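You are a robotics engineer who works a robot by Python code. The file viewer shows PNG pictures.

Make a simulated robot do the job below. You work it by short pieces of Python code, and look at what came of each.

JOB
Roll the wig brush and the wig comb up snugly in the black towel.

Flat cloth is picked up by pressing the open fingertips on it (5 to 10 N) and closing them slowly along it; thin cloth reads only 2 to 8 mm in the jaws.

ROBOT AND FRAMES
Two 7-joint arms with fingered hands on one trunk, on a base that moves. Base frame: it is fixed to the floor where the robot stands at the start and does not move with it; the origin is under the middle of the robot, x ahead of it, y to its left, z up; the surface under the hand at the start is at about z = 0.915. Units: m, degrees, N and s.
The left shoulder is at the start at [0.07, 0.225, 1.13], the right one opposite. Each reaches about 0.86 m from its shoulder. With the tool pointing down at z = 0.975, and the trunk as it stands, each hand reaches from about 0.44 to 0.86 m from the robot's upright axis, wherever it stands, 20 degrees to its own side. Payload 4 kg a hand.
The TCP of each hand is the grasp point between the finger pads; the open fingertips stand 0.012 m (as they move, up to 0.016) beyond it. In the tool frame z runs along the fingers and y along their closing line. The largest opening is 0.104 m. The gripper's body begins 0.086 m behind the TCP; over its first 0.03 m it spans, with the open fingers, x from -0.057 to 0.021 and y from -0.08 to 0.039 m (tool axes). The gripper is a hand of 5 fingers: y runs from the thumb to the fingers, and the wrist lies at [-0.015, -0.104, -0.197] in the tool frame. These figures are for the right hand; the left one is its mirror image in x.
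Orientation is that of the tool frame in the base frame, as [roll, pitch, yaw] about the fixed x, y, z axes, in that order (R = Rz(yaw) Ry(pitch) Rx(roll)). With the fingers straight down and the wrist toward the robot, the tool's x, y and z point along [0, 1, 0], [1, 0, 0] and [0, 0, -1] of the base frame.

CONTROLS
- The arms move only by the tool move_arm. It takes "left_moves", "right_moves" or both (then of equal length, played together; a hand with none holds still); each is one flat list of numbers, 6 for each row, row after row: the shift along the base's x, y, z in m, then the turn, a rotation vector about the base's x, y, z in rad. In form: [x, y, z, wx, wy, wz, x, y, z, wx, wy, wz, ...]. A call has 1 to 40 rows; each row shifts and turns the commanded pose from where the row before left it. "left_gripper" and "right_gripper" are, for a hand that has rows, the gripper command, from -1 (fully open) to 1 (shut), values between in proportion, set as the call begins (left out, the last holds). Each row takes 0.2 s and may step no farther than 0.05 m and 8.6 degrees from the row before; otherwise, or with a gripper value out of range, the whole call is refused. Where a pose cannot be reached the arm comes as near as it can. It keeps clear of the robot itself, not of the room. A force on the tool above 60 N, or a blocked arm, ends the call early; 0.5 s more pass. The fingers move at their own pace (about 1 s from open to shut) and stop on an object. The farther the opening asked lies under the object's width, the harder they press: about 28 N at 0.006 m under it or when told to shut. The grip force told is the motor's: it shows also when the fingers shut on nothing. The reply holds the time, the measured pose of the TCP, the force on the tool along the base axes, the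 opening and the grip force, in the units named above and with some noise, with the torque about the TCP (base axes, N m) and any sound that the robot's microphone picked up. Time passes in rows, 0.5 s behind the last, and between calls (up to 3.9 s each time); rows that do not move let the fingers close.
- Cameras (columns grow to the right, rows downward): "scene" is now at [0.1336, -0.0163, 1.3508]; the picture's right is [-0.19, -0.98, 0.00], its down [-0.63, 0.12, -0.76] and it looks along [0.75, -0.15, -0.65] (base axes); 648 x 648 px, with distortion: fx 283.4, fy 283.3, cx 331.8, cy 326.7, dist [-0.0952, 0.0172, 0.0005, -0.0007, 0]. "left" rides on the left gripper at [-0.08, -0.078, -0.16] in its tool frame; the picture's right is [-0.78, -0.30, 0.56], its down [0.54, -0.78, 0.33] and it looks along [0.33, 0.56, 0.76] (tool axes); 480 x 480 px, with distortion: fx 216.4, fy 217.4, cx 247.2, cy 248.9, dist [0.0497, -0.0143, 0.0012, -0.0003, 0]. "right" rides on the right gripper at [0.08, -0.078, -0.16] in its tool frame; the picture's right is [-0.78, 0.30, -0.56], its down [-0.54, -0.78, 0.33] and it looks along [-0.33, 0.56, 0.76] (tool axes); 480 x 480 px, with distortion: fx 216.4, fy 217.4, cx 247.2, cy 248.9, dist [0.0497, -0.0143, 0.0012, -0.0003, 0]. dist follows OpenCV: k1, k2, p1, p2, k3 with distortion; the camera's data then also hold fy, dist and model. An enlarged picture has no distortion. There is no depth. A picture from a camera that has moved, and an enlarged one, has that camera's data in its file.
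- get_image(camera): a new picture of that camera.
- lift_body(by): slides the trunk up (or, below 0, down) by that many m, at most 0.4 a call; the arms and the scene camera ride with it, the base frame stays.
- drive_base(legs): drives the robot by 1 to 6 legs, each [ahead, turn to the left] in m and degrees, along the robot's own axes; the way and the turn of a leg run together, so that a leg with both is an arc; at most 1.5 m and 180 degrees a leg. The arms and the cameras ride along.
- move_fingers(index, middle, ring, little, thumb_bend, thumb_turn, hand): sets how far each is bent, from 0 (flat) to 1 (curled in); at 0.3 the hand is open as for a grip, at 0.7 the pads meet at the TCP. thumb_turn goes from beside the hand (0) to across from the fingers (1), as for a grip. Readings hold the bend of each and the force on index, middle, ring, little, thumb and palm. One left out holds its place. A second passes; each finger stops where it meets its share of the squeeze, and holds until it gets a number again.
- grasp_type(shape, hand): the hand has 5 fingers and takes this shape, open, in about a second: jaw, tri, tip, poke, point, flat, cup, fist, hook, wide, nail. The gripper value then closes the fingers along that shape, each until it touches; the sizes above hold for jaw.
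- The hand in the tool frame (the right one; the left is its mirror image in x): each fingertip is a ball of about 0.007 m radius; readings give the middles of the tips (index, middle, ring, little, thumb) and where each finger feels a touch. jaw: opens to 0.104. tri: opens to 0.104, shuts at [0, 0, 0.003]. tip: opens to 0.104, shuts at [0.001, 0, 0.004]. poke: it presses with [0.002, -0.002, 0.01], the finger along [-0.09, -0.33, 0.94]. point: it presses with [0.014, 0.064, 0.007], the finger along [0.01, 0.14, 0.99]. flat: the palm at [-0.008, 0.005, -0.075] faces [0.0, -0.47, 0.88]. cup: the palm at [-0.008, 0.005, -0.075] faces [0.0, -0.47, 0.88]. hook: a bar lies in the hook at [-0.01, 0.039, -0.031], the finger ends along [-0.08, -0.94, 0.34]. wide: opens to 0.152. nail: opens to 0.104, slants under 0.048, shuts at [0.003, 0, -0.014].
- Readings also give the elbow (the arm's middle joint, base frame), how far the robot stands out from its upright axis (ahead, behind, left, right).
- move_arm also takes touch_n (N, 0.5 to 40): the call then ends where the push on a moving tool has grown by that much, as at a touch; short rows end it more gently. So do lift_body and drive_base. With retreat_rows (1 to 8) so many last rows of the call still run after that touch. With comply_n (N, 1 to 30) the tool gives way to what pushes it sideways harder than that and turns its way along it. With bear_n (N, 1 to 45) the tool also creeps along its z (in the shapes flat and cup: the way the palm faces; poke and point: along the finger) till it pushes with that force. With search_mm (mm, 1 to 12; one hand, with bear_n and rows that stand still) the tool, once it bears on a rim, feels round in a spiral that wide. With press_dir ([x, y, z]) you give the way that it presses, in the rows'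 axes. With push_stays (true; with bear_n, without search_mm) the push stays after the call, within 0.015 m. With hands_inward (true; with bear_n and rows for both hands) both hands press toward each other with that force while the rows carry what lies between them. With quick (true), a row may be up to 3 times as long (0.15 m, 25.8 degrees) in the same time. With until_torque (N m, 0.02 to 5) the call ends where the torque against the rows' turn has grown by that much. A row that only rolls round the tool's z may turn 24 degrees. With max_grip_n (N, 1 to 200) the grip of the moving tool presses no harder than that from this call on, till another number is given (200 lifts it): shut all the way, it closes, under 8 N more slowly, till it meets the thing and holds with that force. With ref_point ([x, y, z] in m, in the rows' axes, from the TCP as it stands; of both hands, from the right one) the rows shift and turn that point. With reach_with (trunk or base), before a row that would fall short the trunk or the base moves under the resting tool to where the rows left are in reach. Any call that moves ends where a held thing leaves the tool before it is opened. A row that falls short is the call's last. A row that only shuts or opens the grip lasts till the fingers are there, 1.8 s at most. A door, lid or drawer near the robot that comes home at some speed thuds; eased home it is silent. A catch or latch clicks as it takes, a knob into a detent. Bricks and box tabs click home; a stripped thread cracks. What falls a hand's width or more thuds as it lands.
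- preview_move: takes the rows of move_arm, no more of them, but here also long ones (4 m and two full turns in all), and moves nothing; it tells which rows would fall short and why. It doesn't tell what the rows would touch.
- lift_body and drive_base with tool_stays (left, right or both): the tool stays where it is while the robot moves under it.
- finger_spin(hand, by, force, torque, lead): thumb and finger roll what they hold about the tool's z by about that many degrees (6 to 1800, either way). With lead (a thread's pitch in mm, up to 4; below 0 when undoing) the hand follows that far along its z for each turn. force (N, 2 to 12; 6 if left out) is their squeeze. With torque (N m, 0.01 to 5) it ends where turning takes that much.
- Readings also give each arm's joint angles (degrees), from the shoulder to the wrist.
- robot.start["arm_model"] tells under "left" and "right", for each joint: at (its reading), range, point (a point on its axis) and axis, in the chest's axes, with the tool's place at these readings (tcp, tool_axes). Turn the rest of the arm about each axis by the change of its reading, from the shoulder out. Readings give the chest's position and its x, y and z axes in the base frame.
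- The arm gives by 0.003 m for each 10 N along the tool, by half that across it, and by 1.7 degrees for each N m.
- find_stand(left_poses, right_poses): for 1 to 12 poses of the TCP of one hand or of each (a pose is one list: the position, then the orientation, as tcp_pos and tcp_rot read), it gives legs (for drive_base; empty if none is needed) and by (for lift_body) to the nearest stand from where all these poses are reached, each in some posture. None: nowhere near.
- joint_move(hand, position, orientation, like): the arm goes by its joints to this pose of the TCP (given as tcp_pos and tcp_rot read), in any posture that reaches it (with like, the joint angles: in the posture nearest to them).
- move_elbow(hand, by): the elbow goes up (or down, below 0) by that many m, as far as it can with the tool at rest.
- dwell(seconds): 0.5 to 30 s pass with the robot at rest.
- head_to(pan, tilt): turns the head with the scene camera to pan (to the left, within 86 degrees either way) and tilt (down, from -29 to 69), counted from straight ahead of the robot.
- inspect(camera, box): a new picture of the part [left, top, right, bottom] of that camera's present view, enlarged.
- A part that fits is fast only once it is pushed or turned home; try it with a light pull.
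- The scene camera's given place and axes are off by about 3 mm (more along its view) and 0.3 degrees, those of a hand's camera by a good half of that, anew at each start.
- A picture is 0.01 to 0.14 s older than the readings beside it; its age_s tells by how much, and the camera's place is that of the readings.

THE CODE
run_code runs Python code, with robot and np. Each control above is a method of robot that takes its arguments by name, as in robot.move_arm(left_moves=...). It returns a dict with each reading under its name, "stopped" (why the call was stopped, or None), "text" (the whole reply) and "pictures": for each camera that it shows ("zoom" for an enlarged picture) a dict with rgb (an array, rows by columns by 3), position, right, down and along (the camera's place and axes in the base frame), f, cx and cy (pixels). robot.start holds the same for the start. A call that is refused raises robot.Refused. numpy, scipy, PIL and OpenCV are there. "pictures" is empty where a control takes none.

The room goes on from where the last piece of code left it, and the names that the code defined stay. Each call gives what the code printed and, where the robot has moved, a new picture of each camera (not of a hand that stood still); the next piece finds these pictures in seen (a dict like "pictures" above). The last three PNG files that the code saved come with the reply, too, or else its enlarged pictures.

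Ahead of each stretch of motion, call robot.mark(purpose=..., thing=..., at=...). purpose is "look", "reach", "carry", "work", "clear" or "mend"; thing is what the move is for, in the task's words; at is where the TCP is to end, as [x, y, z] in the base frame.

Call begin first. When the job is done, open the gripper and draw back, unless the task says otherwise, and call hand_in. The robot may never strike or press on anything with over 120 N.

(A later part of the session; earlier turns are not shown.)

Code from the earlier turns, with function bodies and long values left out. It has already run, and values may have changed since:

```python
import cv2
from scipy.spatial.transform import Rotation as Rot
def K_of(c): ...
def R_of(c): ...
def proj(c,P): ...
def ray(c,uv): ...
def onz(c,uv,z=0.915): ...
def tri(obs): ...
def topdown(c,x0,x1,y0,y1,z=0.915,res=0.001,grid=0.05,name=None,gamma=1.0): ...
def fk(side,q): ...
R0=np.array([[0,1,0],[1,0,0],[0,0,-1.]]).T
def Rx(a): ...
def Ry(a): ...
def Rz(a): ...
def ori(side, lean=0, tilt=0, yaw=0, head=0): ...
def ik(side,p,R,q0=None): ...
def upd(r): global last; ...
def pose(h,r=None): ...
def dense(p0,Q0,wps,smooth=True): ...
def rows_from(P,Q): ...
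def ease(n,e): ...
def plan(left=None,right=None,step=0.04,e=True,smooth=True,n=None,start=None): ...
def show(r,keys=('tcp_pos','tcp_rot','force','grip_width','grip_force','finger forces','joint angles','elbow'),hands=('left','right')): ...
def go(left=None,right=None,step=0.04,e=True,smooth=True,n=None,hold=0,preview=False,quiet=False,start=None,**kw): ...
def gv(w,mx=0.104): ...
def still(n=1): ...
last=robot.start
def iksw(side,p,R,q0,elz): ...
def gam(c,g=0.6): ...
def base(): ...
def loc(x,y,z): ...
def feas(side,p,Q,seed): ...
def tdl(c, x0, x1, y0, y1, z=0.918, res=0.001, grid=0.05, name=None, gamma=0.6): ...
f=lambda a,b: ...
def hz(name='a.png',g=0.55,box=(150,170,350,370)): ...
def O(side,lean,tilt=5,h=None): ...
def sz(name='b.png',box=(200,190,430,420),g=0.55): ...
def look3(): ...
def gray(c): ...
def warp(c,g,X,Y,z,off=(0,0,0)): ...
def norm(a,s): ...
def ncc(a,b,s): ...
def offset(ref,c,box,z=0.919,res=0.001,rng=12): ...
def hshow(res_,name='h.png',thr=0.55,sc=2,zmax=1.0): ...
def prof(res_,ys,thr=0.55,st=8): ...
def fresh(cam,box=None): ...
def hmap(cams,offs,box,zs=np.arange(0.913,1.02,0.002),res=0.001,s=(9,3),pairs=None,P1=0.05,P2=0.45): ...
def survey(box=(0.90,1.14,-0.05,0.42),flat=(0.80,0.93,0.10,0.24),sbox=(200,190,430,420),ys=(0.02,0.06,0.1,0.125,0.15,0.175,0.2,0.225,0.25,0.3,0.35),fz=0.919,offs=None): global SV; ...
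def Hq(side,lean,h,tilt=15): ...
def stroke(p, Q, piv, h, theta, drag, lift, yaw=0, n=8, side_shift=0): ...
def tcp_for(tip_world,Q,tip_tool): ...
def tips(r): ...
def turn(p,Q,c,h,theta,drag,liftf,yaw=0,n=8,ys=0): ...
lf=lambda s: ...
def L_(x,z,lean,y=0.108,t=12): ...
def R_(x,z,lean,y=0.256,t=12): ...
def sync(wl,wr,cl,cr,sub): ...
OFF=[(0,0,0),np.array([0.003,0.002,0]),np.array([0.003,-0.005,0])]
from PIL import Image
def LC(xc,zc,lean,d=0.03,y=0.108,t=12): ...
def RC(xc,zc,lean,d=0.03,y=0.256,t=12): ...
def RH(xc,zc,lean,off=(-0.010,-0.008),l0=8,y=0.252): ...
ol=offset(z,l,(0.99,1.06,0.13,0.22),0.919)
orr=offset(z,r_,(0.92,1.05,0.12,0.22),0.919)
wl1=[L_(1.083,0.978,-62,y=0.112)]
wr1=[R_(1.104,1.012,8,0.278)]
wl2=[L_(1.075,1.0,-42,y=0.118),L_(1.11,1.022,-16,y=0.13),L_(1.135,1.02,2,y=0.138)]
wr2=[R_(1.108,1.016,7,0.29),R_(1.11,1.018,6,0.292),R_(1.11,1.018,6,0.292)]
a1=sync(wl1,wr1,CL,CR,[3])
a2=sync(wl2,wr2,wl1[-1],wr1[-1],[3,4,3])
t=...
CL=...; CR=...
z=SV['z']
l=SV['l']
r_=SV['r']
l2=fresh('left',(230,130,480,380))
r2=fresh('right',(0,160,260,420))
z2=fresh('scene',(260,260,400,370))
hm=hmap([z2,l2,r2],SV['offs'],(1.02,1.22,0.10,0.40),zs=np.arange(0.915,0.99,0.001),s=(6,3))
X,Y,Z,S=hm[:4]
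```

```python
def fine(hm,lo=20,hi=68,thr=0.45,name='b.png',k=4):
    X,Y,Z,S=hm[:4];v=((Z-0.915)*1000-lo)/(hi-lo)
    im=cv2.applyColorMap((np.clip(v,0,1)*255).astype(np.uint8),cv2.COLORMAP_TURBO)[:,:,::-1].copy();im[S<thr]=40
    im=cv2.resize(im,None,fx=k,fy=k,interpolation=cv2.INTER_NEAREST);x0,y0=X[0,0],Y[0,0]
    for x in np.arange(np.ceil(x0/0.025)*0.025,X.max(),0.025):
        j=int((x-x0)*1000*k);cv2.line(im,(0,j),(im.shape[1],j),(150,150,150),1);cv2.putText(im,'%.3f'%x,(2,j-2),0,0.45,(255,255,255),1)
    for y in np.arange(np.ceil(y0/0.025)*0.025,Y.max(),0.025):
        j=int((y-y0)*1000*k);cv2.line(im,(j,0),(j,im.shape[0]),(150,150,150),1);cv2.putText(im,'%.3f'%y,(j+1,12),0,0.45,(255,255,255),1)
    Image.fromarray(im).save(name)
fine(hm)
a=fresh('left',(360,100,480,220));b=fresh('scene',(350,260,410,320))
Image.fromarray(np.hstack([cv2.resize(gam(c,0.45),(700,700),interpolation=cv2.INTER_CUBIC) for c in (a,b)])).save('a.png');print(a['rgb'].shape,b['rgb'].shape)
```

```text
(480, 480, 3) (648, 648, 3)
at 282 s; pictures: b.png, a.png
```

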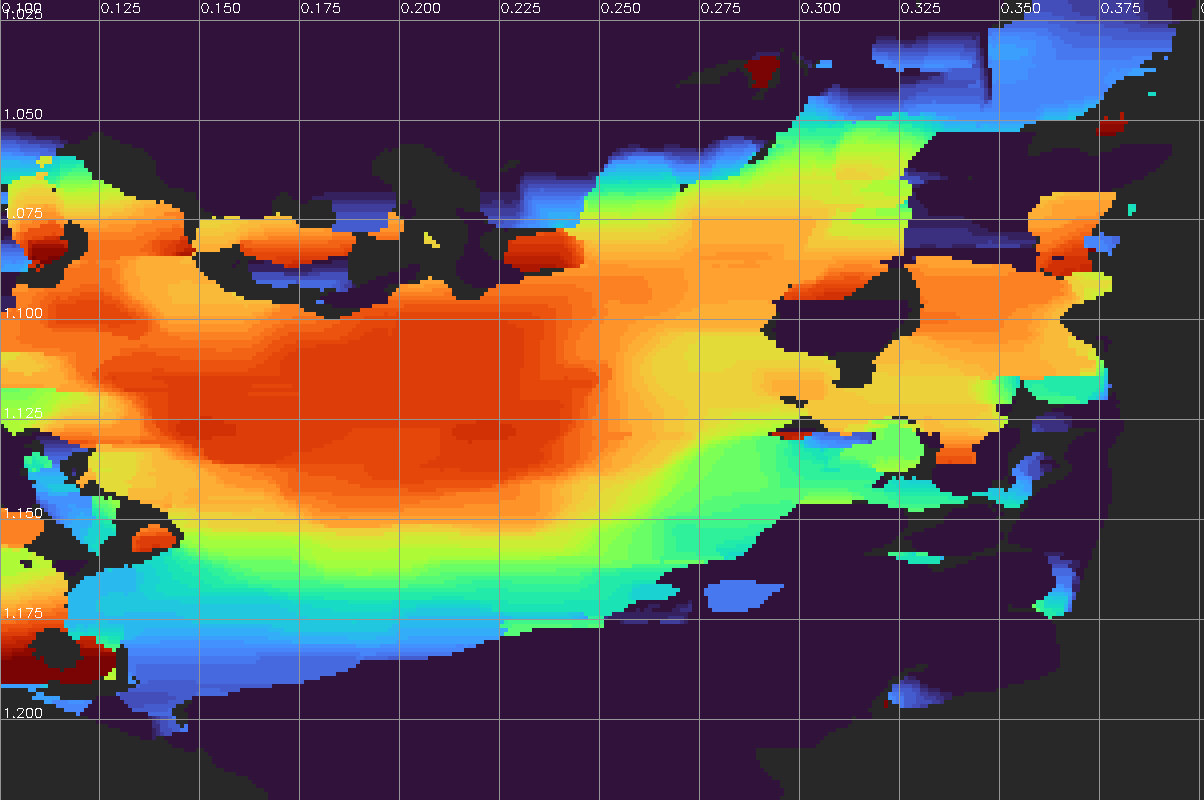

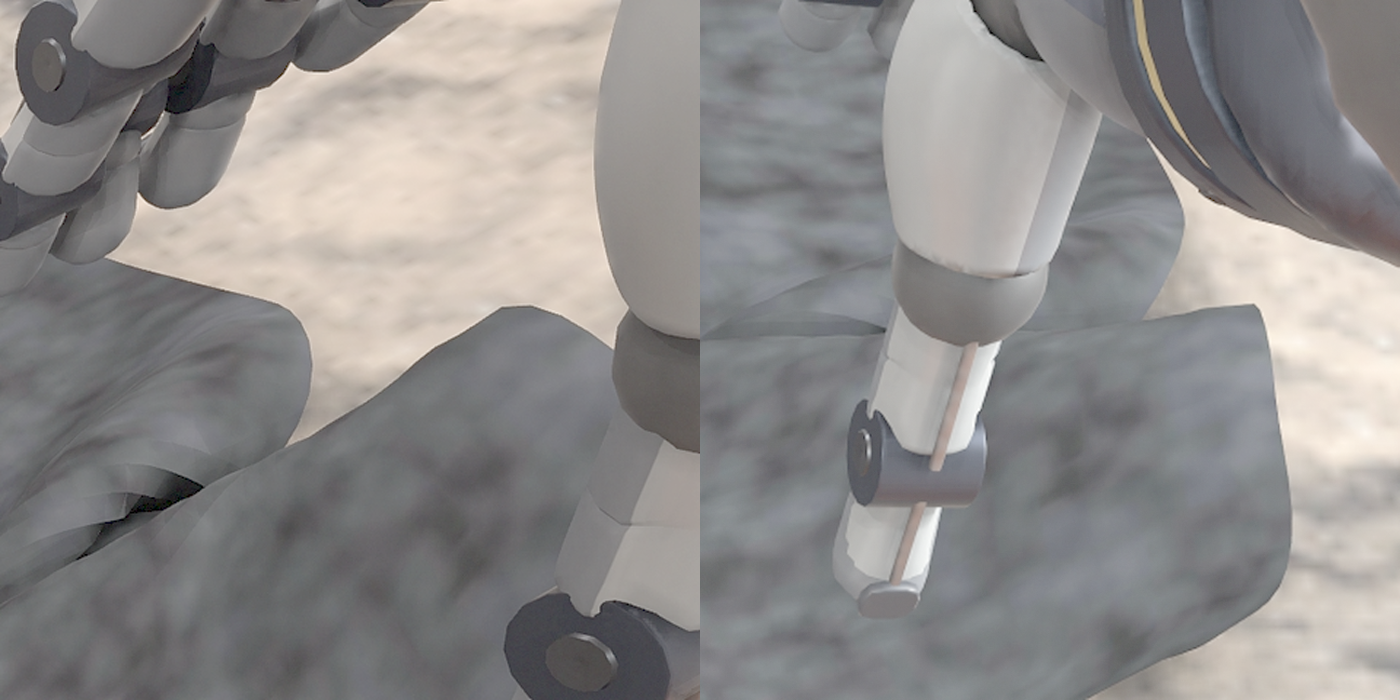

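```python
camp=np.array([0.08,-0.078,-0.16]);cR=np.array([[-0.78,0.30,-0.56],[-0.54,-0.78,0.33],[-0.33,0.56,0.76]])
tgt=np.array([1.09,0.372,0.94])
for lean,tilt,yaw,tcp in ((30,0,80,(1.02,0.44,0.985)),(35,10,70,(1.02,0.44,0.985)),(35,20,60,(1.01,0.45,0.985)),(40,0,85,(1.02,0.44,0.985)),(25,40,45,(1.01,0.45,0.985)),(40,15,80,(1.03,0.44,0.985))):
    Q=Rz(180+yaw)@Ry(-lean)@Rx(tilt)@R0;p=np.array(tcp);c=p+Q@camp;v=cR@Q.T@(tgt-c)
    a=[float(x) for x in np.r_[p-CR[0],Rot.from_matrix(Q@CR[1].T).as_rotvec()]]
    print(lean,tilt,yaw,'cam',c.round(3),'wrist',(p+Q@np.array([-0.015,-0.104,-0.197])).round(3),'thumb',(p+Q@np.array([0,-0.055,0.002])).round(3),'px',(247+216*v[0]/v[2]).round(),(249+216*v[1]/v[2]).round(),'turn',np.degrees(np.linalg.norm(a[3:])).round(),robot.preview_move(right_moves=a)['text'].split('\n')[0])
print([onz(seen['scene'],u).round(3) for u in ((523,381),(432,162),(490,300))])
```

```text
30 0 80 cam [1.124 0.571 1.085] wrist [1.038 0.628 1.104] thumb [1.028 0.486 0.956] px 156.0 243.0 turn 83.0 every row is in reach
35 10 70 cam [1.123 0.575 1.081] wrist [1.041 0.64  1.082] thumb [1.035 0.481 0.952] px 148.0 261.0 turn 77.0 every row is in reach
35 20 60 cam [1.111 0.583 1.086] wrist [1.034 0.654 1.073] thumb [1.033 0.488 0.952] px 135.0 269.0 turn 71.0 every row is in reach
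40 0 85 cam [1.114 0.595 1.057] wrist [1.023 0.647 1.069] thumb [1.024 0.481 0.948] px 155.0 253.0 turn 89.0 every row is in reach
25 40 45 cam [1.083 0.581 1.11 ] wrist [1.021 0.657 1.069] thumb [1.046 0.484 0.96 ] px 144.0 297.0 turn 64.0 every row is in reach
40 15 80 cam [1.095 0.604 1.069] wrist [1.    0.648 1.061] thumb [1.038 0.48  0.948] px 171.0 271.0 turn 89.0 every row is in reach
[array([1.283, 0.604, 0.915]), array([0.359, 0.656, 0.915]), array([1.074, 0.611, 0.915])]
at 282 s; pictures: scene
```

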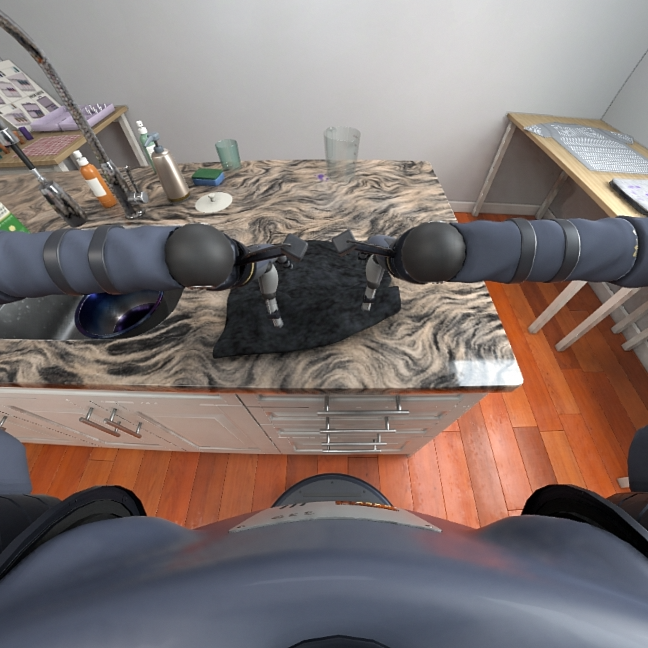

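```python
Q=Rz(180+78)@Ry(-43)@Rx(10)@R0;p=np.array([0.98,0.45,0.98])
Qm=Rot.from_rotvec(Rot.from_matrix(Q@CR[1].T).as_rotvec()*0.5).as_matrix()@CR[1]
wr=[(np.array([1.05,0.39,1.02]),Qm),(p,Q)];wl=[L_(1.115,1.012,8,0.045)]
r=go(left=wl,right=wr,start={'left':CL,'right':CR},preview=True)
if 'every row' in r['text']:
    robot.mark(purpose='look',thing='wig brush in the right end of the towel roll',at=[float(v) for v in p])
    r=go(left=wl,right=wr,start={'left':CL,'right':CR});CL=wl[-1];CR=wr[-1]
    c=fresh('right');u=proj(c,tgt)[0];print(u,c['position'])
    e1=fresh('right',(int(u[0])-60,int(u[1])-60,int(u[0])+60,int(u[1])+60))
    Image.fromarray(cv2.resize(gam(e1,0.45),(960,960),interpolation=cv2.INTER_CUBIC)).save('a.png')
    sz('b.png',box=(200,215,420,435),g=0.5)
```

```text
13 rows every row is in reach
left fingertips at the last pose, as now bent (base frame): [[1.048, 0.048, 1.025], [1.046, 0.031, 1.023], [1.047, 0.014, 1.023], [1.053, -0.005, 1.039], [1.185, 0.047, 1.008]]
right fingertips at the last pose, as now bent (base frame): [[0.977, 0.408, 1.018], [0.96, 0.408, 1.015], [0.944, 0.412, 1.016], [0.929, 0.428, 1.025], [0.989, 0.491, 0.94]]
t 286.2 stopped: None
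left {'tcp_pos': [1.1167, 0.0449, 1.0139], 'tcp_rot': [171.7, 11.8, -89.7], 'force': [0.3, -0.9, -0.5], 'grip_width': 0.1202, 'grip_force': 0.1, 'finger forces': [0.0, 0.0, 0.0, 0.0, 0.0, 0.0], 'joint angles': [91.7, 64.5, -98.7, 134.5, 41.3, -65.5, 89.8], 'elbow': [1.361, -0.2953, 1.2205]}
right {'tcp_pos': [0.9794, 0.4522, 0.9796], 'tcp_rot': [136.8, -7.4, -5.0], 'force': [0.3, 0.4, -0.2], 'grip_width': 0.0955, 'grip_force': 0.0, 'finger forces': [0.0, 0.0, 0.0, 0.1, 0.1, 0.0], 'joint angles': [78.7, 23.1, -134.7, 13.1, -146.8, -98.6, -104.7], 'elbow': [1.2554, 0.5625, 1.1441]}
  > left joints allow a turn about the tool's z of: [40.0, -90.0]
  > right joints allow a turn about the tool's z of: [80.0, 0.0]
[118.873 245.604] [1.066 0.612 1.054]
at 286 s; pictures: scene, right, left, a.png, b.png
```

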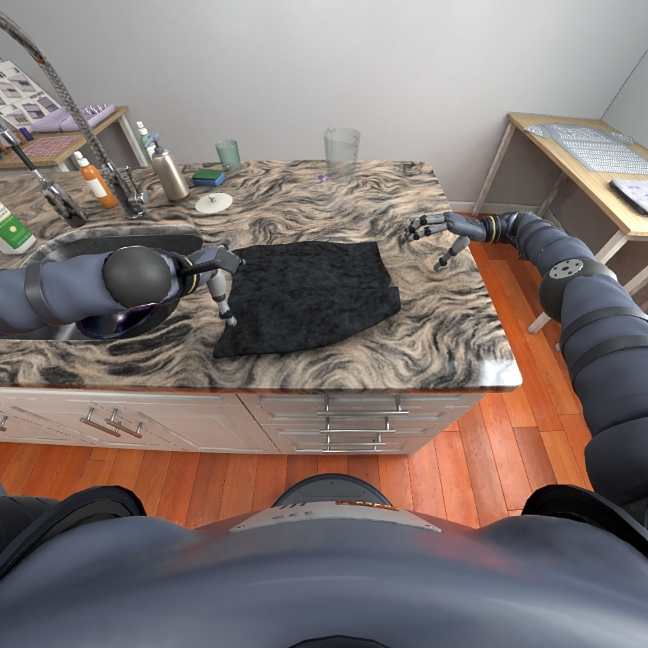

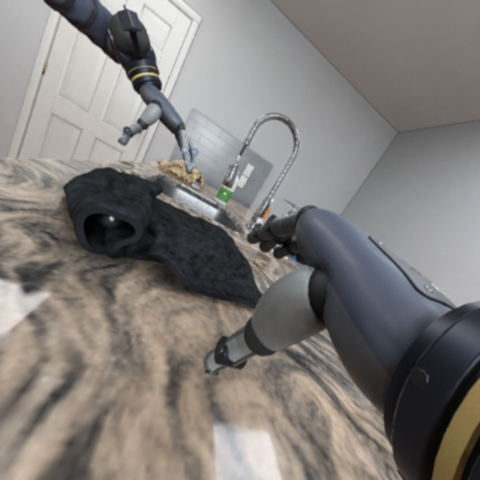

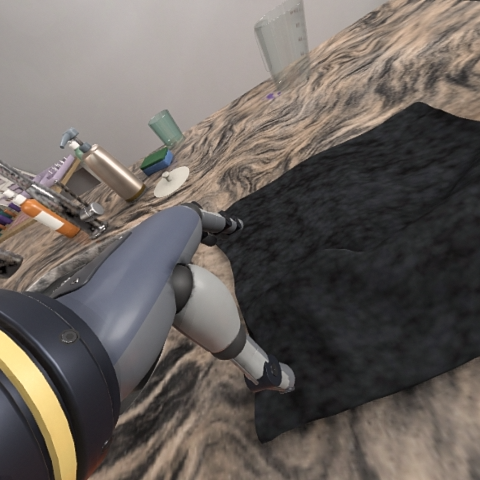

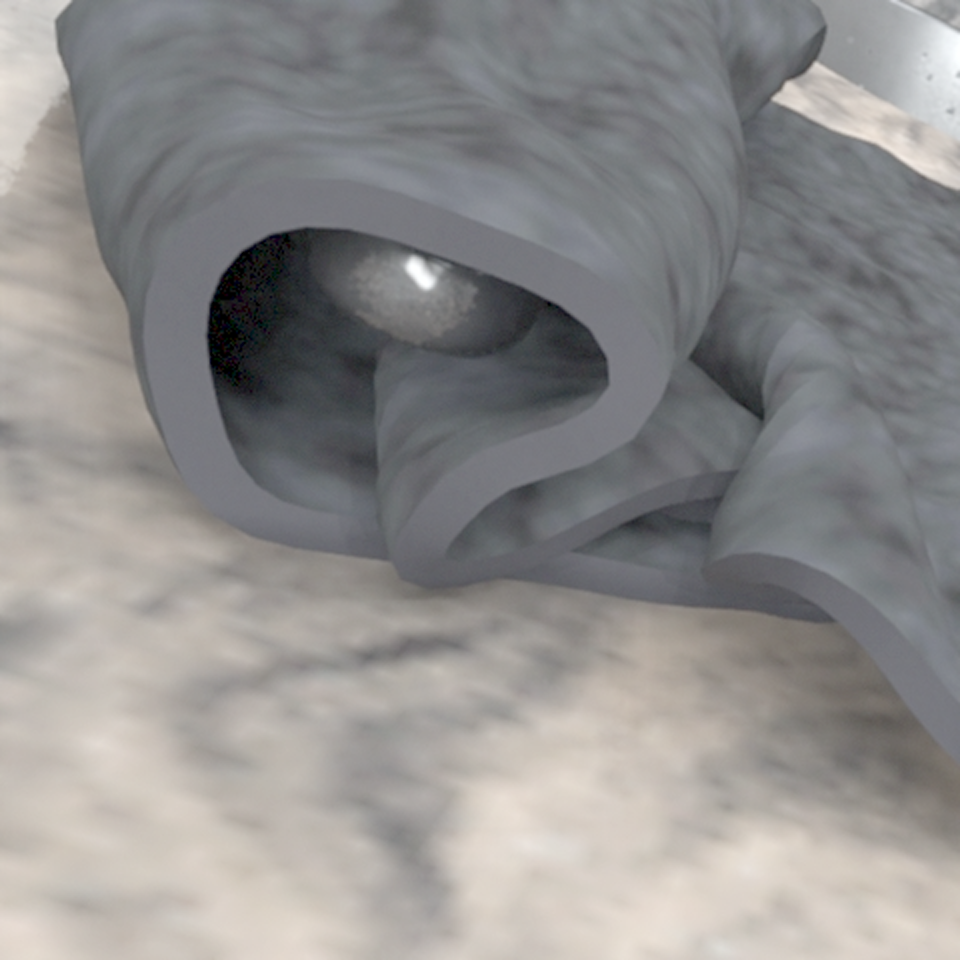

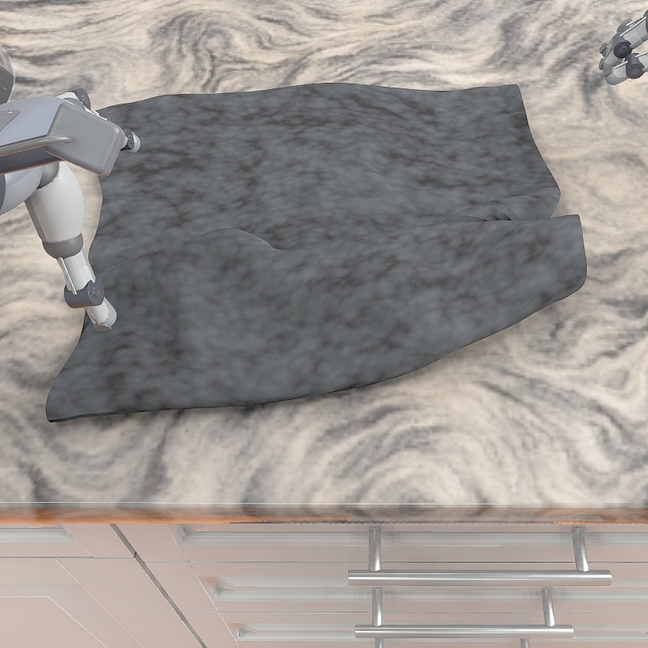

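```python
def P(u,v): return (u*480/960,v*480/960)
for nm,uv in (('handle c',(430,290)),('handle L',(310,255)),('handle R',(540,315)),('top out',(420,197)),('top in',(410,245)),('rear out',(145,330)),('front out',(668,370)),('S bottom',(425,585)),('base edge',(260,540)),('base edge2',(820,620))):
    v=ray(e1,P(*uv));o=np.array(e1['position'])
    print(nm,[list((o+v*(yy-o[1])/v[1]).round(3)) for yy in (0.38,0.365,0.35)])
z=fresh('scene',(200,215,420,435));l=fresh('left')
print('scene corners',[[list(onz(z,uv,zz).round(3)) for zz in (0.935,0.965)] for uv in ((579,215),(587,270),(583,290))])
ol=offset(z,l,(0.92,1.02,0.1,0.2),0.919);print(ol)
l2=fresh('left',(230,190,480,440));z2=fresh('scene',(205,250,335,380))
hm=hmap([z2,l2],[(0,0,0),ol[0]],(1.02,1.22,-0.03,0.26),zs=np.arange(0.915,0.99,0.001),s=(6,3));fine(hm,lo=5,hi=68)
prof(hm,(0.03,0.05,0.07,0.09,0.11,0.13,0.15,0.17,0.19),thr=0.45)
Image.fromarray(cv2.resize(gam(l2,0.45),(800,800),interpolation=cv2.INTER_CUBIC)).save('a.png')
```

```text
handle c [[1.103, 0.38, 0.966], [1.105, 0.365, 0.96], [1.107, 0.35, 0.954]]
handle L [[1.115, 0.38, 0.964], [1.118, 0.365, 0.958], [1.122, 0.35, 0.952]]
handle R [[1.091, 0.38, 0.968], [1.092, 0.365, 0.963], [1.094, 0.35, 0.957]]
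top out [[1.107, 0.38, 0.976], [1.11, 0.365, 0.971], [1.113, 0.35, 0.966]]
top in [[1.106, 0.38, 0.97], [1.109, 0.365, 0.964], [1.111, 0.35, 0.959]]
rear out [[1.128, 0.38, 0.947], [1.132, 0.365, 0.94], [1.136, 0.35, 0.933]]
front out [[1.075, 0.38, 0.968], [1.076, 0.365, 0.962], [1.076, 0.35, 0.957]]
S bottom [[1.09, 0.38, 0.928], [1.092, 0.365, 0.92], [1.093, 0.35, 0.912]]
base edge [[1.109, 0.38, 0.926], [1.112, 0.365, 0.918], [1.114, 0.35, 0.91]]
base edge2 [[1.045, 0.38, 0.943], [1.043, 0.365, 0.936], [1.042, 0.35, 0.929]]
scene corners [[[1.042, 0.388, 0.935], [1.07, 0.377, 0.965]], [[1.1, 0.384, 0.935], [1.124, 0.374, 0.965]], [[1.119, 0.378, 0.935], [1.142, 0.368, 0.965]]]
(array([0.   , 0.002, 0.   ]), 0.9646593)
   x   1020 1028 1036 1044 1052 1060 1068 1076 1084 1092 1100 1108 1116 1124 1132 1140 1148 1156 1164 1172 1180 1188 1196 1204 1212
0.030     3    3    3    4    6    .   58    .    .   31   33   30   32    .    .    0   24    .    .   65   23   26   25    5    0
0.050     3    3    4    6    9    .    .    .   39   41   41   42   35   32   29   30   27   27   30    .   29   28   27   10    1
0.070     4    4    7   11    .    .    .    .   44   48   48   48   48   46   42   36   34   31   30   29   29   29   28   10    1
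0.090     4    7    .   71    .    0    7   15    .   54   54   52   49   48   47   47   44   43   37   35   32   30   28    6    1
0.110     5    6   11    .    .   23   29    .   56   59   57   53   51   49   47   47   44   43   39   35   32   29   27    8    1
0.130     6    6    7    7    9   18   25   33   55   58   58   59   56   53   52   48   45   42   39   35   32   28    7    5    1
0.150     6    6    6    7    8   13   20    .   44   51   57   60   61   61   59   56   51   46   39   35   31   28    7    5    1
0.170     6    6    7    7   11   16    .    .    .   30   60   62   63   62   61   58   55   47   43   35   31   27    3    3    5
0.190     6    6    7    7   11    .    .    0    .   32   61   62   62   62   61   60   56   48   43    .    .    7    .    .    .
at 286 s; pictures: b.png, a.png
```

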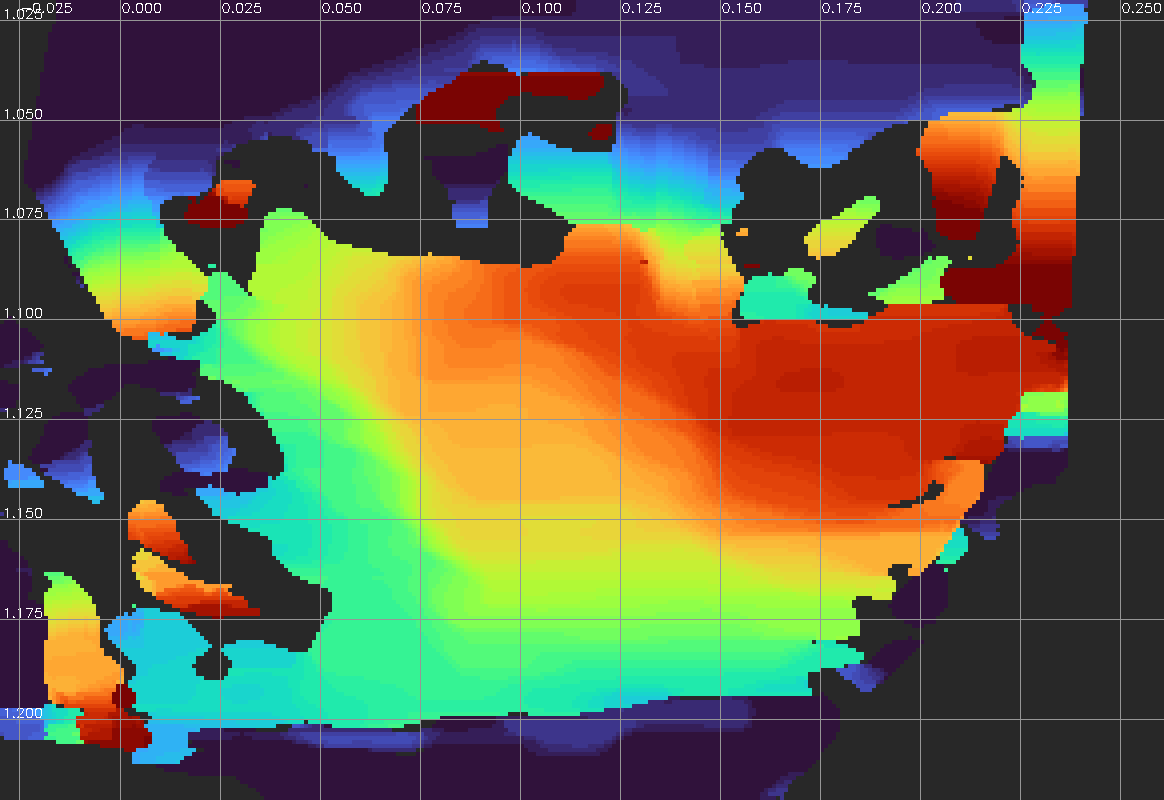

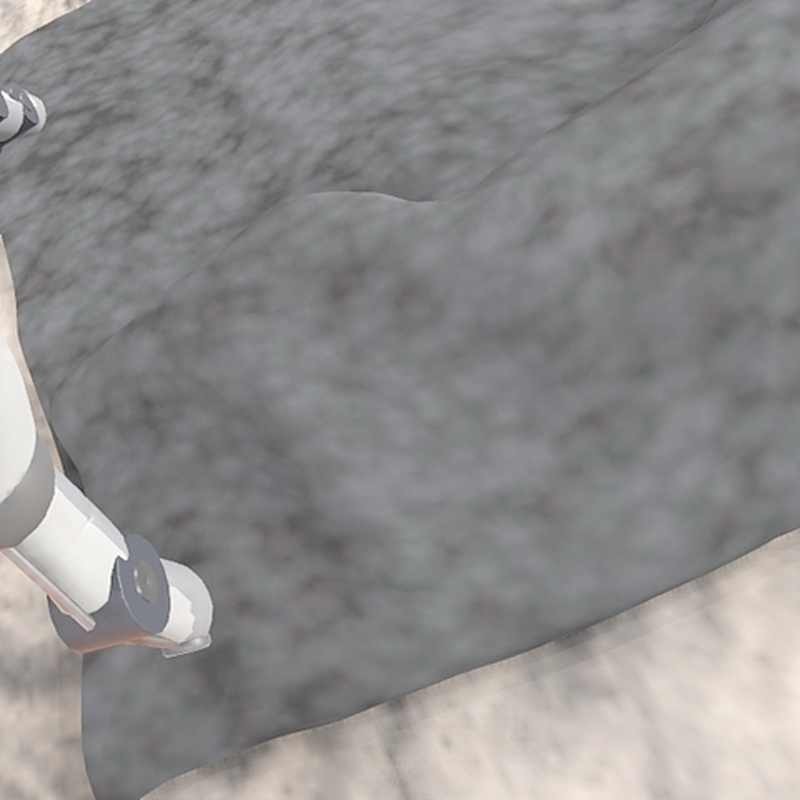

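```python
tipP=np.array([0.014,0.064,0.007]);fdir=np.array([0.01,0.14,0.99]);fdir/=np.linalg.norm(fdir)
def pokeQ(rho,f):
    f=np.array(f,float);f/=np.linalg.norm(f)
    zt=np.array([0,-1.,0]);y0=np.array([-1.,0,0]);yt=np.cos(np.radians(rho))*y0+np.sin(np.radians(rho))*np.array([0,0,-1.])
    Q=np.stack([np.cross(yt,zt),yt,zt],1);a=Q@fdir;ax=np.cross(a,f)
    return Rot.from_rotvec(ax/np.linalg.norm(ax)*np.arccos(a@f)).as_matrix()@Q
for rho in (35,45,55,70,90):
    Q=pokeQ(rho,(0.07,-0.99,-0.14));p=np.array([1.102,0.395,0.958])-Q@tipP
    low=min((p+Q@np.array(c))[2] for c in ((-0.058,0.04,-0.03),(-0.058,0.04,-0.1),(-0.058,-0.03,-0.03),(-0.058,-0.05,-0.129)))
    mid=(np.array([1.04,0.47,1.03]),Rot.from_rotvec(Rot.from_matrix(Q@CR[1].T).as_rotvec()*0.5).as_matrix()@CR[1])
    print(rho,'low',round(low,3),'tcp',p.round(3),'wrist',(p+Q@np.array([-0.015,-0.104,-0.197])).round(3),'cam',(p+Q@camp).round(3),'turn',np.degrees(Rot.from_matrix(Q@CR[1].T).magnitude()).round())
    go(right=[mid,(p,Q),(p+np.array([0.005,-0.08,-0.004]),Q)],start={'right':CR},preview=True)
```

```text
35 low 0.917 tcp [1.16  0.411 0.985] wrist [1.214 0.619 1.048] cam [1.145 0.564 1.106] turn 118.0
19 rows every row is in reach
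right fingertips at the last pose, as now bent (base frame): [[1.116, 0.322, 0.952], [1.126, 0.324, 0.939], [1.134, 0.33, 0.925], [1.141, 0.351, 0.916], [1.21, 0.337, 1.015]]
45 low 0.928 tcp [1.154 0.41  0.995] wrist [1.202 0.615 1.069] cam [1.123 0.561 1.114] turn 127.0
20 rows right hand would fall short: row 15, 16, 17 (row 15: joint 3, 5 at its end (1 is at the shoulder); short by 0.019 m and 8.0 degrees; another posture of the arm reaches the last pose; with reach_with the robot looks for a place from which the rows are in reach)
right fingertips at the last pose, as now bent (base frame): [[1.117, 0.321, 0.954], [1.129, 0.323, 0.942], [1.139, 0.329, 0.931], [1.148, 0.35, 0.923], [1.199, 0.334, 1.033]]
55 low 0.939 tcp [1.148 0.408 1.004] wrist [1.186 0.611 1.088] cam [1.1   0.559 1.118] turn 137.0
21 rows right hand would fall short: row 14, 15, 16, 17, 18 (row 14: joint 3, 5 at its end (1 is at the shoulder); short by 0.011 m and 5.0 degrees; another posture of the arm reaches the last pose; with reach_with the robot looks for a place from which the rows are in reach)
right fingertips at the last pose, as now bent (base frame): [[1.117, 0.322, 0.956], [1.131, 0.323, 0.946], [1.143, 0.329, 0.937], [1.154, 0.35, 0.932], [1.184, 0.331, 1.047]]
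70 low 0.958 tcp [1.135 0.406 1.014] wrist [1.158 0.606 1.11 ] cam [1.065 0.557 1.116] turn 151.0
23 rows right hand would fall short: row 14, 15, 16, 17, 18, 19, 20 (row 14: joint 3, 5 at its end (1 is at the shoulder); short by 0.011 m and 7.0 degrees; another posture of the arm reaches the last pose; with reach_with the robot looks for a place from which the rows are in reach)
right fingertips at the last pose, as now bent (base frame): [[1.116, 0.321, 0.958], [1.132, 0.322, 0.953], [1.146, 0.328, 0.947], [1.159, 0.348, 0.945], [1.158, 0.327, 1.064]]
90 low 0.983 tcp [1.115 0.403 1.022] wrist [1.113 0.601 1.126] cam [1.021 0.556 1.099] turn 170.0
26 rows right hand would fall short: row 14, 15, 16, 17, 18, 19, 20, 21, 22, 23 (row 14: joint 3, 5 at its end (1 is at the shoulder); short by 0.008 m and 8.0 degrees; another posture of the arm reaches the last pose; with reach_with the robot looks for a place from which the rows are in reach)
right fingertips at the last pose, as now bent (base frame): [[1.115, 0.32, 0.961], [1.132, 0.321, 0.962], [1.148, 0.326, 0.961], [1.161, 0.345, 0.964], [1.119, 0.322, 1.075]]
at 286 s; pictures: scene
```

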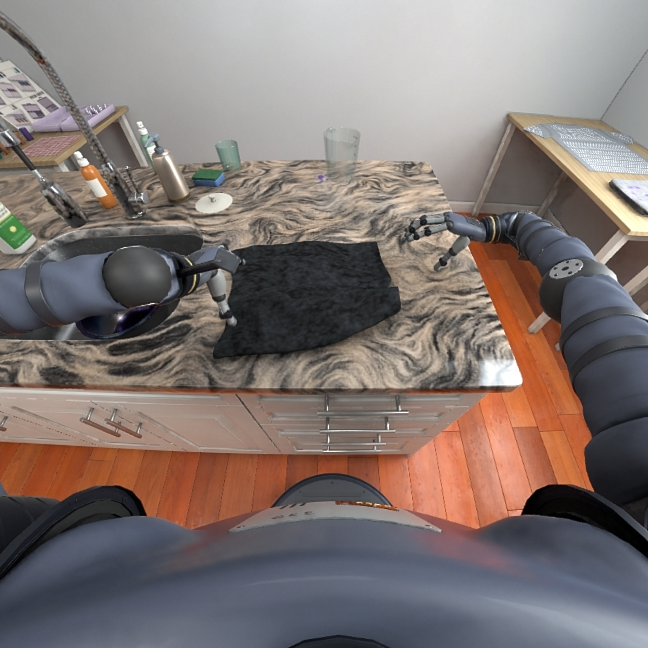

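```python
Cp=np.array(last['chest position']);Cr=np.array(last['chest axes']).T
def toC(p,Q): return Cr.T@(p-Cp),Cr.T@Q
qn=np.array(last['right_joint angles']);qg=np.array([95.2,40.0,-99.6,125.6,-134.7,72.1,-80.5])
print('check',(Cr@fk('right',qn)[0]+Cp).round(3))
for rho in (35,45,55,70):
    Q=pokeQ(rho,(0.07,-0.99,-0.14));p=np.array([1.102,0.395,0.958])-Q@tipP
    for nm,q0 in (('now',qn),('grip',qg)):
        for el in (-0.10,-0.06,-0.02,0.02):
            q,e,e2=iksw('right',*toC(p,Q),q0,el);print(rho,nm,el,q.round(),round(e,3),round(e2,1))
for nm,(p,Q) in (('gripR',R_(1.11,1.0,6,0.30)),):
    for el in (-0.10,-0.06,-0.02,0.02):
        q,e,e2=iksw('right',*toC(p,Q),qn,el);print(nm,el,q.round(),round(e,3),round(e2,1))
p,Q=R_(1.11,1.0,6,0.30)
go(right=[(p,Q)],start={'right':CR},preview=True)
```

```text
check [0.98  0.452 0.982]
35 now -0.1 [ 108.   66. -146.  106. -163.  -32.  -10.] 0.001 0.6
35 now -0.06 [ 108.   66. -146.  106. -163.  -32.  -10.] 0.001 0.6
35 now -0.02 [ 108.   66. -146.  106. -163.  -32.  -10.] 0.001 0.6
35 now 0.02 [ 108.   66. -146.  106. -163.  -32.  -10.] 0.001 0.6
35 grip -0.1 [  30.   71.  -50.  106.  -45.   40. -140.] 0.0 0.0
35 grip -0.06 [  54.   74.  -79.  106.  -31.   35. -151.] 0.0 0.0
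35 grip -0.02 [  84.   73. -114.  106.  -12.   32. -166.] 0.0 0.0
35 grip 0.02 [  91.   72. -123.  106.   -6.   31. -171.] 0.0 0.0
45 now -0.1 [ 108.   63. -146.  105. -163.  -33.   -0.] 0.009 4.4
45 now -0.06 [ 108.   63. -146.  105. -163.  -33.   -0.] 0.009 4.4
45 now -0.02 [ 108.   63. -146.  105. -163.  -33.   -0.] 0.009 4.4
45 now 0.02 [ 108.   63. -146.  105. -163.  -33.   -0.] 0.009 4.4
45 grip -0.1 [  33.   70.  -49.  106.  -52.   46. -123.] 0.0 0.0
45 grip -0.06 [  55.   73.  -76.  106.  -40.   39. -132.] 0.0 0.0
45 grip -0.02 [  83.   73. -109.  106.  -25.   35. -143.] 0.0 0.0
45 grip 0.02 [ 105.   68. -136.  106.   -6.   32. -159.] 0.0 0.0
55 now -0.1 [ 108.   61. -146.  103. -163.  -36.   10.] 0.016 7.9
55 now -0.06 [ 108.   61. -146.  103. -163.  -36.   10.] 0.016 7.9
55 now -0.02 [ 108.   61. -146.  103. -163.  -36.   10.] 0.016 7.9
55 now 0.02 [ 108.   61. -146.  103. -163.  -36.   10.] 0.016 7.9
55 grip -0.1 [  38.   68.  -50.  105.  -56.   52. -109.] 0.0 0.0
55 grip -0.06 [  58.   72.  -75.  105.  -46.   46. -116.] 0.0 0.0
55 grip -0.02 [  83.   72. -105.  105.  -33.   40. -125.] 0.0 0.0
55 grip 0.02 [ 104.   68. -131.  105.  -18.   37. -138.] 0.0 0.0
70 now -0.1 [ 107.   55. -146.   97. -163.  -43.   27.] 0.023 12.3
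70 now -0.06 [ 107.   55. -146.   97. -163.  -43.   27.] 0.023 12.3
70 now -0.02 [ 107.   55. -146.   97. -163.  -43.   27.] 0.023 12.3
70 now 0.02 [ 107.   55. -146.   97. -163.  -43.   27.] 0.023 12.3
70 grip -0.1 [ 46.  65. -52. 101. -58.  62. -92.] 0.0 0.0
70 grip -0.06 [ 63.  68. -75. 101. -49.  56. -98.] 0.0 0.0
70 grip -0.02 [  83.   68. -101.  101.  -39.   50. -105.] 0.0 0.0
70 grip 0.02 [ 102.   65. -125.  101.  -26.   46. -114.] 0.0 0.0
gripR -0.1 [  66.   41.  -71.  125. -142.   80. -102.] 0.0 0.0
gripR -0.06 [  76.   43.  -82.  125. -140.   75.  -96.] 0.0 0.0
gripR -0.02 [  86.   43.  -93.  125. -138.   70.  -90.] 0.0 0.0
gripR 0.02 [  96.   42. -104.  125. -137.   65.  -83.] 0.0 0.0
12 rows every row is in reach
right fingertips at the last pose, as now bent (base frame): [[1.053, 0.292, 1.004], [1.052, 0.309, 1.0], [1.051, 0.325, 1.001], [1.055, 0.344, 1.015], [1.167, 0.302, 0.993]]
at 286 s; pictures: scene
```

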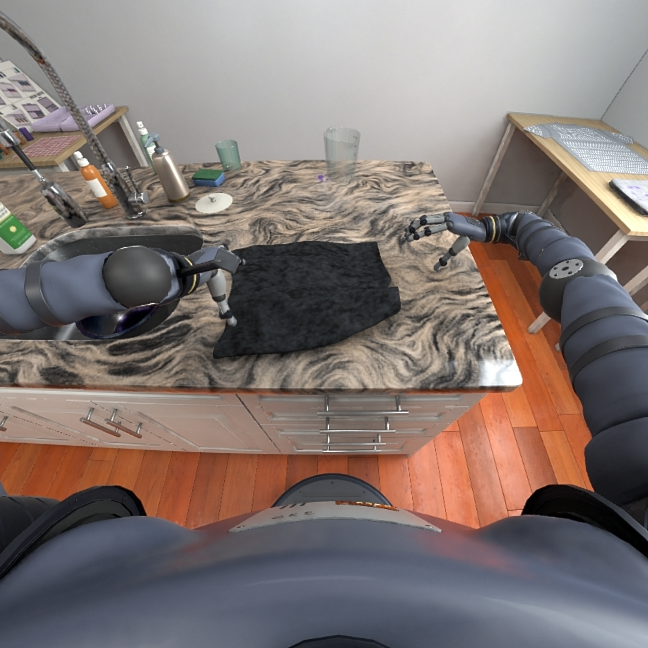

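```python
Qp=pokeQ(58,(0.07,-0.99,-0.14));tip0=np.array([1.100,0.405,0.960]);p0=tip0-Qp@tipP
q1,e,e2=iksw('right',*toC(p0,Qp),qg,-0.03);print(q1.round(),e,e2)
HP=np.array([[x,y,zz] for x in (-0.058,0.027) for y in (-0.052,0.07) for zz in (-0.129,0.007)]+[list(camp)])
path=[]
for s in np.linspace(0,1,11):
    P_,Q_,pts=fk('right',qn+(q1-qn)*s);P_=Cr@P_+Cp;Q_=Cr@Q_;path.append((P_,Q_))
    print(round(s,1),P_.round(3),'z_tool',Q_[:,2].round(2),'low',(P_+HP@Q_.T)[:,2].min().round(3),'elbow',(Cr@pts[3]+Cp).round(2))
# keep the orientations of that path, with a short, low arc for the TCP
W=[]
for s,(P_,Q_) in zip(np.linspace(0,1,11),path):
    W.append((CR[0]+(p0-CR[0])*s+np.array([0,0.05,0.05])*np.sin(np.pi*s),Q_))
W[-1]=(p0,Qp)
print([(p+HP@Q.T)[:,2].min().round(3) for p,Q in W])
go(right=W[1:],start={'right':CR},preview=True);
go(right=path[1:-1]+[(p0,Qp)],start={'right':CR},preview=True);
```

```text
[  76.   72.  -95.  103.  -38.   45. -119.] 2.5438405243138006e-16 2.218673386274592e-14
0.0 [0.98  0.452 0.982] z_tool [ 0.03 -0.69 -0.72] low 0.934 elbow [1.25 0.57 1.14]
0.1 [0.934 0.461 0.993] z_tool [-0.19 -0.79 -0.59] low 0.938 elbow [1.27 0.59 1.15]
0.2 [0.894 0.489 1.001] z_tool [-0.38 -0.79 -0.48] low 0.938 elbow [1.28 0.62 1.15]
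0.3 [0.867 0.527 0.999] z_tool [-0.53 -0.74 -0.41] low 0.927 elbow [1.29 0.64 1.15]
0.4 [0.857 0.563 0.982] z_tool [-0.61 -0.68 -0.4 ] low 0.908 elbow [1.31 0.66 1.15]
0.5 [0.865 0.584 0.957] z_tool [-0.62 -0.66 -0.43] low 0.887 elbow [1.33 0.68 1.16]
0.6 [0.891 0.582 0.931] z_tool [-0.56 -0.69 -0.46] low 0.873 elbow [1.35 0.7  1.16]
0.7 [0.934 0.556 0.916] z_tool [-0.44 -0.78 -0.45] low 0.846 elbow [1.37 0.71 1.17]
0.8 [0.991 0.512 0.923] z_tool [-0.27 -0.89 -0.37] low 0.839 elbow [1.4  0.73 1.17]
0.9 [1.061 0.461 0.954] z_tool [-0.07 -0.97 -0.22] low 0.864 elbow [1.42 0.74 1.18]
1.0 [1.143 0.418 1.008] z_tool [ 0.15 -0.99 -0.02] low 0.918 elbow [1.45 0.75 1.19]
[0.932, 0.943, 0.951, 0.958, 0.965, 0.974, 0.987, 0.969, 0.948, 0.93, 0.918]
26 rows right hand would fall short: row 14, 15, 16, 17, 18, 20 (row 14: joint 3, 7 at its end (1 is at the shoulder); short by 0.004 m and 3.0 degrees; another posture of the arm reaches the last pose; with reach_with the robot looks for a place from which the rows are in reach)
right fingertips at the last pose, as now bent (base frame): [[1.11, 0.411, 0.962], [1.124, 0.413, 0.953], [1.137, 0.419, 0.944], [1.148, 0.439, 0.94], [1.172, 0.42, 1.057]]
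26 rows right hand would fall short: row 22, 23, 24, 25, 26 (row 22: joint 3, 5 at its end (1 is at the shoulder); short by 0.021 m and 4.0 degrees; another posture of the arm reaches the last pose; with reach_with the robot looks for a place from which the rows are in reach)
right fingertips at the last pose, as now bent (base frame): [[1.11, 0.411, 0.962], [1.124, 0.413, 0.954], [1.137, 0.419, 0.945], [1.148, 0.439, 0.94], [1.172, 0.42, 1.057]]
at 286 s; pictures: scene
```

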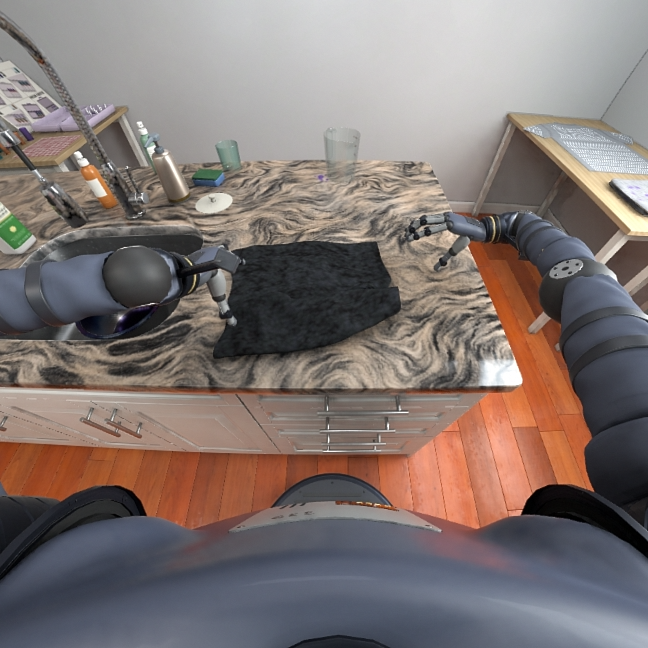

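```python
Qg=R_(1.11,1.0,6,0.30)[1]
def slerp(A,B,s): return Rot.from_rotvec(Rot.from_matrix(B@A.T).as_rotvec()*s).as_matrix()@A
for f in (0.3,0.45,0.6):
  for pm in ((1.06,0.44,1.03),(1.09,0.42,1.04)):
    m1=(np.array(pm),slerp(CR[1],Qg,f));m2=(np.array([1.13,0.45,1.04]),slerp(m1[1],Qp,0.6))
    rows=plan(None,[m1,m2,(p0,Qp)],0.04,True,True,None,{'right':CR})['right']
    t=robot.preview_move(right_moves=[float(v) for v in rows.ravel()])['text'].split('\n')[0]
    print(f,pm,len(rows),t[:170])
```

```text
0.3 (1.06, 0.44, 1.03) 21 right hand would fall short: row 8, 9, 10, 11, 12, 13, 14, 15, 17 (row 8: joint 3, 5 at its end (1 is at the shoulder); short by 0.01 m and 8.0 degrees; another posture o
0.3 (1.09, 0.42, 1.04) 21 right hand would fall short: row 7, 8, 9, 10, 11, 12, 13, 14, 15, 17 (row 7: joint 3, 5 at its end (1 is at the shoulder); short by 0.006 m and 6.0 degrees; another postu
0.45 (1.06, 0.44, 1.03) 22 right hand would fall short: row 7, 8, 9, 10, 11, 12, 13, 14, 15, 16, 18 (row 7: joint 3, 5 at its end (1 is at the shoulder); short by 0.008 m and 5.0 degrees; another p
0.45 (1.09, 0.42, 1.04) 22 right hand would fall short: row 6, 7, 8, 9, 10, 11, 12, 13, 14, 15, 16, 18 (row 6: joint 3, 5 at its end (1 is at the shoulder); short by 0.005 m and 3.0 degrees; anothe
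0.6 (1.06, 0.44, 1.03) 22 right hand would fall short: row 7, 8, 9, 10, 11, 12, 13, 14, 15, 16, 18 (row 7: joint 3, 5 at its end (1 is at the shoulder); short by 0.008 m and 5.0 degrees; another p
0.6 (1.09, 0.42, 1.04) 22 right hand would fall short: row 6, 7, 8, 9, 10, 11, 12, 13, 14, 15, 16 (row 6: joint 3, 5 at its end (1 is at the shoulder); short by 0.004 m and 2.0 degrees; another po
at 286 s; pictures: scene
```

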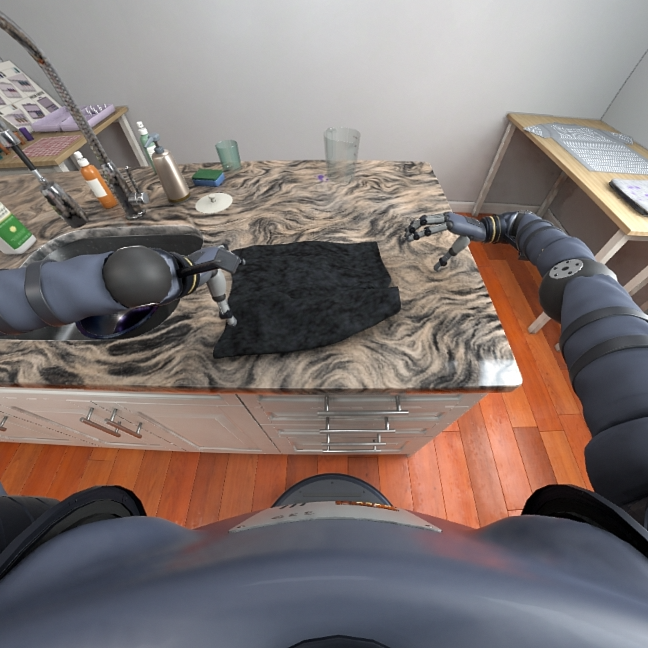

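```python
import itertools
res=[]
S=np.linspace(0,1,11)
for k,(bx,by,bz) in itertools.product((1.0,1.3,0.75),((0,0.05,0.05),(-0.05,0.05,0.05),(-0.03,0.0,0.05),(-0.06,0.09,0.05),(0,0.1,0.04),(-0.04,0.05,0.1))):
    W=[]
    for s in S:
        q=qn+(q1-qn)*s;q[5]=qn[5]+(q1[5]-qn[5])*s**k
        Q_=Cr@fk('right',q)[1]
        W.append((CR[0]+(p0-CR[0])*s+np.array([bx,by,bz])*np.sin(np.pi*s),Q_))
    W[-1]=(p0,Qp)
    rows=plan(None,W[1:],0.04,False,True,None,{'right':CR})['right']
    t=robot.preview_move(right_moves=[float(v) for v in rows.ravel()])['text'].split('\n')[0]
    print(k,(bx,by,bz),len(rows),t[:150]);res.append((t,W,rows))
```

```text
1.0 (0, 0.05, 0.05) 25 right hand would fall short: row 14, 15, 16, 18, 21 (row 14: joint 3, 7 at its end (1 is at the shoulder); short by 0.006 m and 7.0 degrees; another p
1.0 (-0.05, 0.05, 0.05) 25 right hand would fall short: row 16, 17, 18, 19, 20, 21, 23 (row 16: joint 3, 7 at its end (1 is at the shoulder); short by 0.006 m and 4.0 degrees; a
1.0 (-0.03, 0.0, 0.05) 25 right hand would fall short: row 17, 18, 19, 20, 21, 22, 23, 24 (row 17: joint 3, 7 at its end (1 is at the shoulder); short by 0.005 m and 4.0 degree
1.0 (-0.06, 0.09, 0.05) 25 right hand would fall short: row 16, 17, 18, 19, 20, 21 (row 16: joint 3, 7 at its end (1 is at the shoulder); short by 0.007 m and 4.0 degrees; anoth
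1.0 (0, 0.1, 0.04) 25 right hand would fall short: row 15, 16, 17, 18, 19, 21 (row 15: joint 3, 7 at its end (1 is at the shoulder); short by 0.009 m and 8.0 degrees; anoth
1.0 (-0.04, 0.05, 0.1) 25 right hand would fall short: row 14, 15, 16, 17, 18, 20 (row 14: joint 3, 7 at its end (1 is at the shoulder); short by 0.005 m and 4.0 degrees; anoth
1.3 (0, 0.05, 0.05) 26 right hand would fall short: row 18, 19, 20, 21, 22, 23, 24, 26 (row 18: joint 3, 7 at its end (1 is at the shoulder); short by 0.004 m and 3.0 degree
1.3 (-0.05, 0.05, 0.05) 26 right hand would fall short: row 20, 21, 22, 23, 24, 25, 26 (row 20: joint 3, 7 at its end (1 is at the shoulder); short by 0.012 m and 8.0 degrees; a
1.3 (-0.03, 0.0, 0.05) 26 right hand would fall short: row 21, 22, 23, 24, 25, 26 (row 21: joint 3, 7 at its end (1 is at the shoulder); short by 0.008 m and 7.0 degrees; anoth
1.3 (-0.06, 0.09, 0.05) 26 right hand would fall short: row 19, 20, 21, 22, 23, 24, 25, 26 (row 19: joint 3, 7 at its end (1 is at the shoulder); short by 0.008 m and 4.0 degree
1.3 (0, 0.1, 0.04) 26 right hand would fall short: row 18, 19, 20, 21, 22, 23, 25 (row 18: joint 3, 7 at its end (1 is at the shoulder); short by 0.01 m and 7.0 degrees; an
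1.3 (-0.04, 0.05, 0.1) 26 right hand would fall short: row 18, 19, 20, 21, 22, 23, 25 (row 18: joint 3, 7 at its end (1 is at the shoulder); short by 0.012 m and 8.0 degrees; a
0.75 (0, 0.05, 0.05) 25 right hand would fall short: row 11, 12, 13, 14, 16 (row 11: joint 3, 7 at its end (1 is at the shoulder); short by 0.009 m and 8.0 degrees; another p
0.75 (-0.05, 0.05, 0.05) 25 right hand would fall short: row 12, 13, 14, 16 (row 12: joint 3, 7 at its end (1 is at the shoulder); short by 0.006 m and 7.0 degrees; another postu
0.75 (-0.03, 0.0, 0.05) 25 right hand would fall short: row 10, 11, 12, 14 (row 10: joint 3, 7 at its end (1 is at the shoulder); short by 0.005 m and 4.0 degrees; another postu
0.75 (-0.06, 0.09, 0.05) 25 right hand would fall short: row 13, 14, 15, 16, 18, 21 (row 13: joint 3, 7 at its end (1 is at the shoulder); short by 0.005 m and 4.0 degrees; anoth
0.75 (0, 0.1, 0.04) 25 right hand would fall short: row 12, 13, 14, 15, 16, 18 (row 12: joint 3, 7 at its end (1 is at the shoulder); short by 0.007 m and 6.0 degrees; anoth
0.75 (-0.04, 0.05, 0.1) 25 every row is in reach
at 286 s; pictures: scene
```

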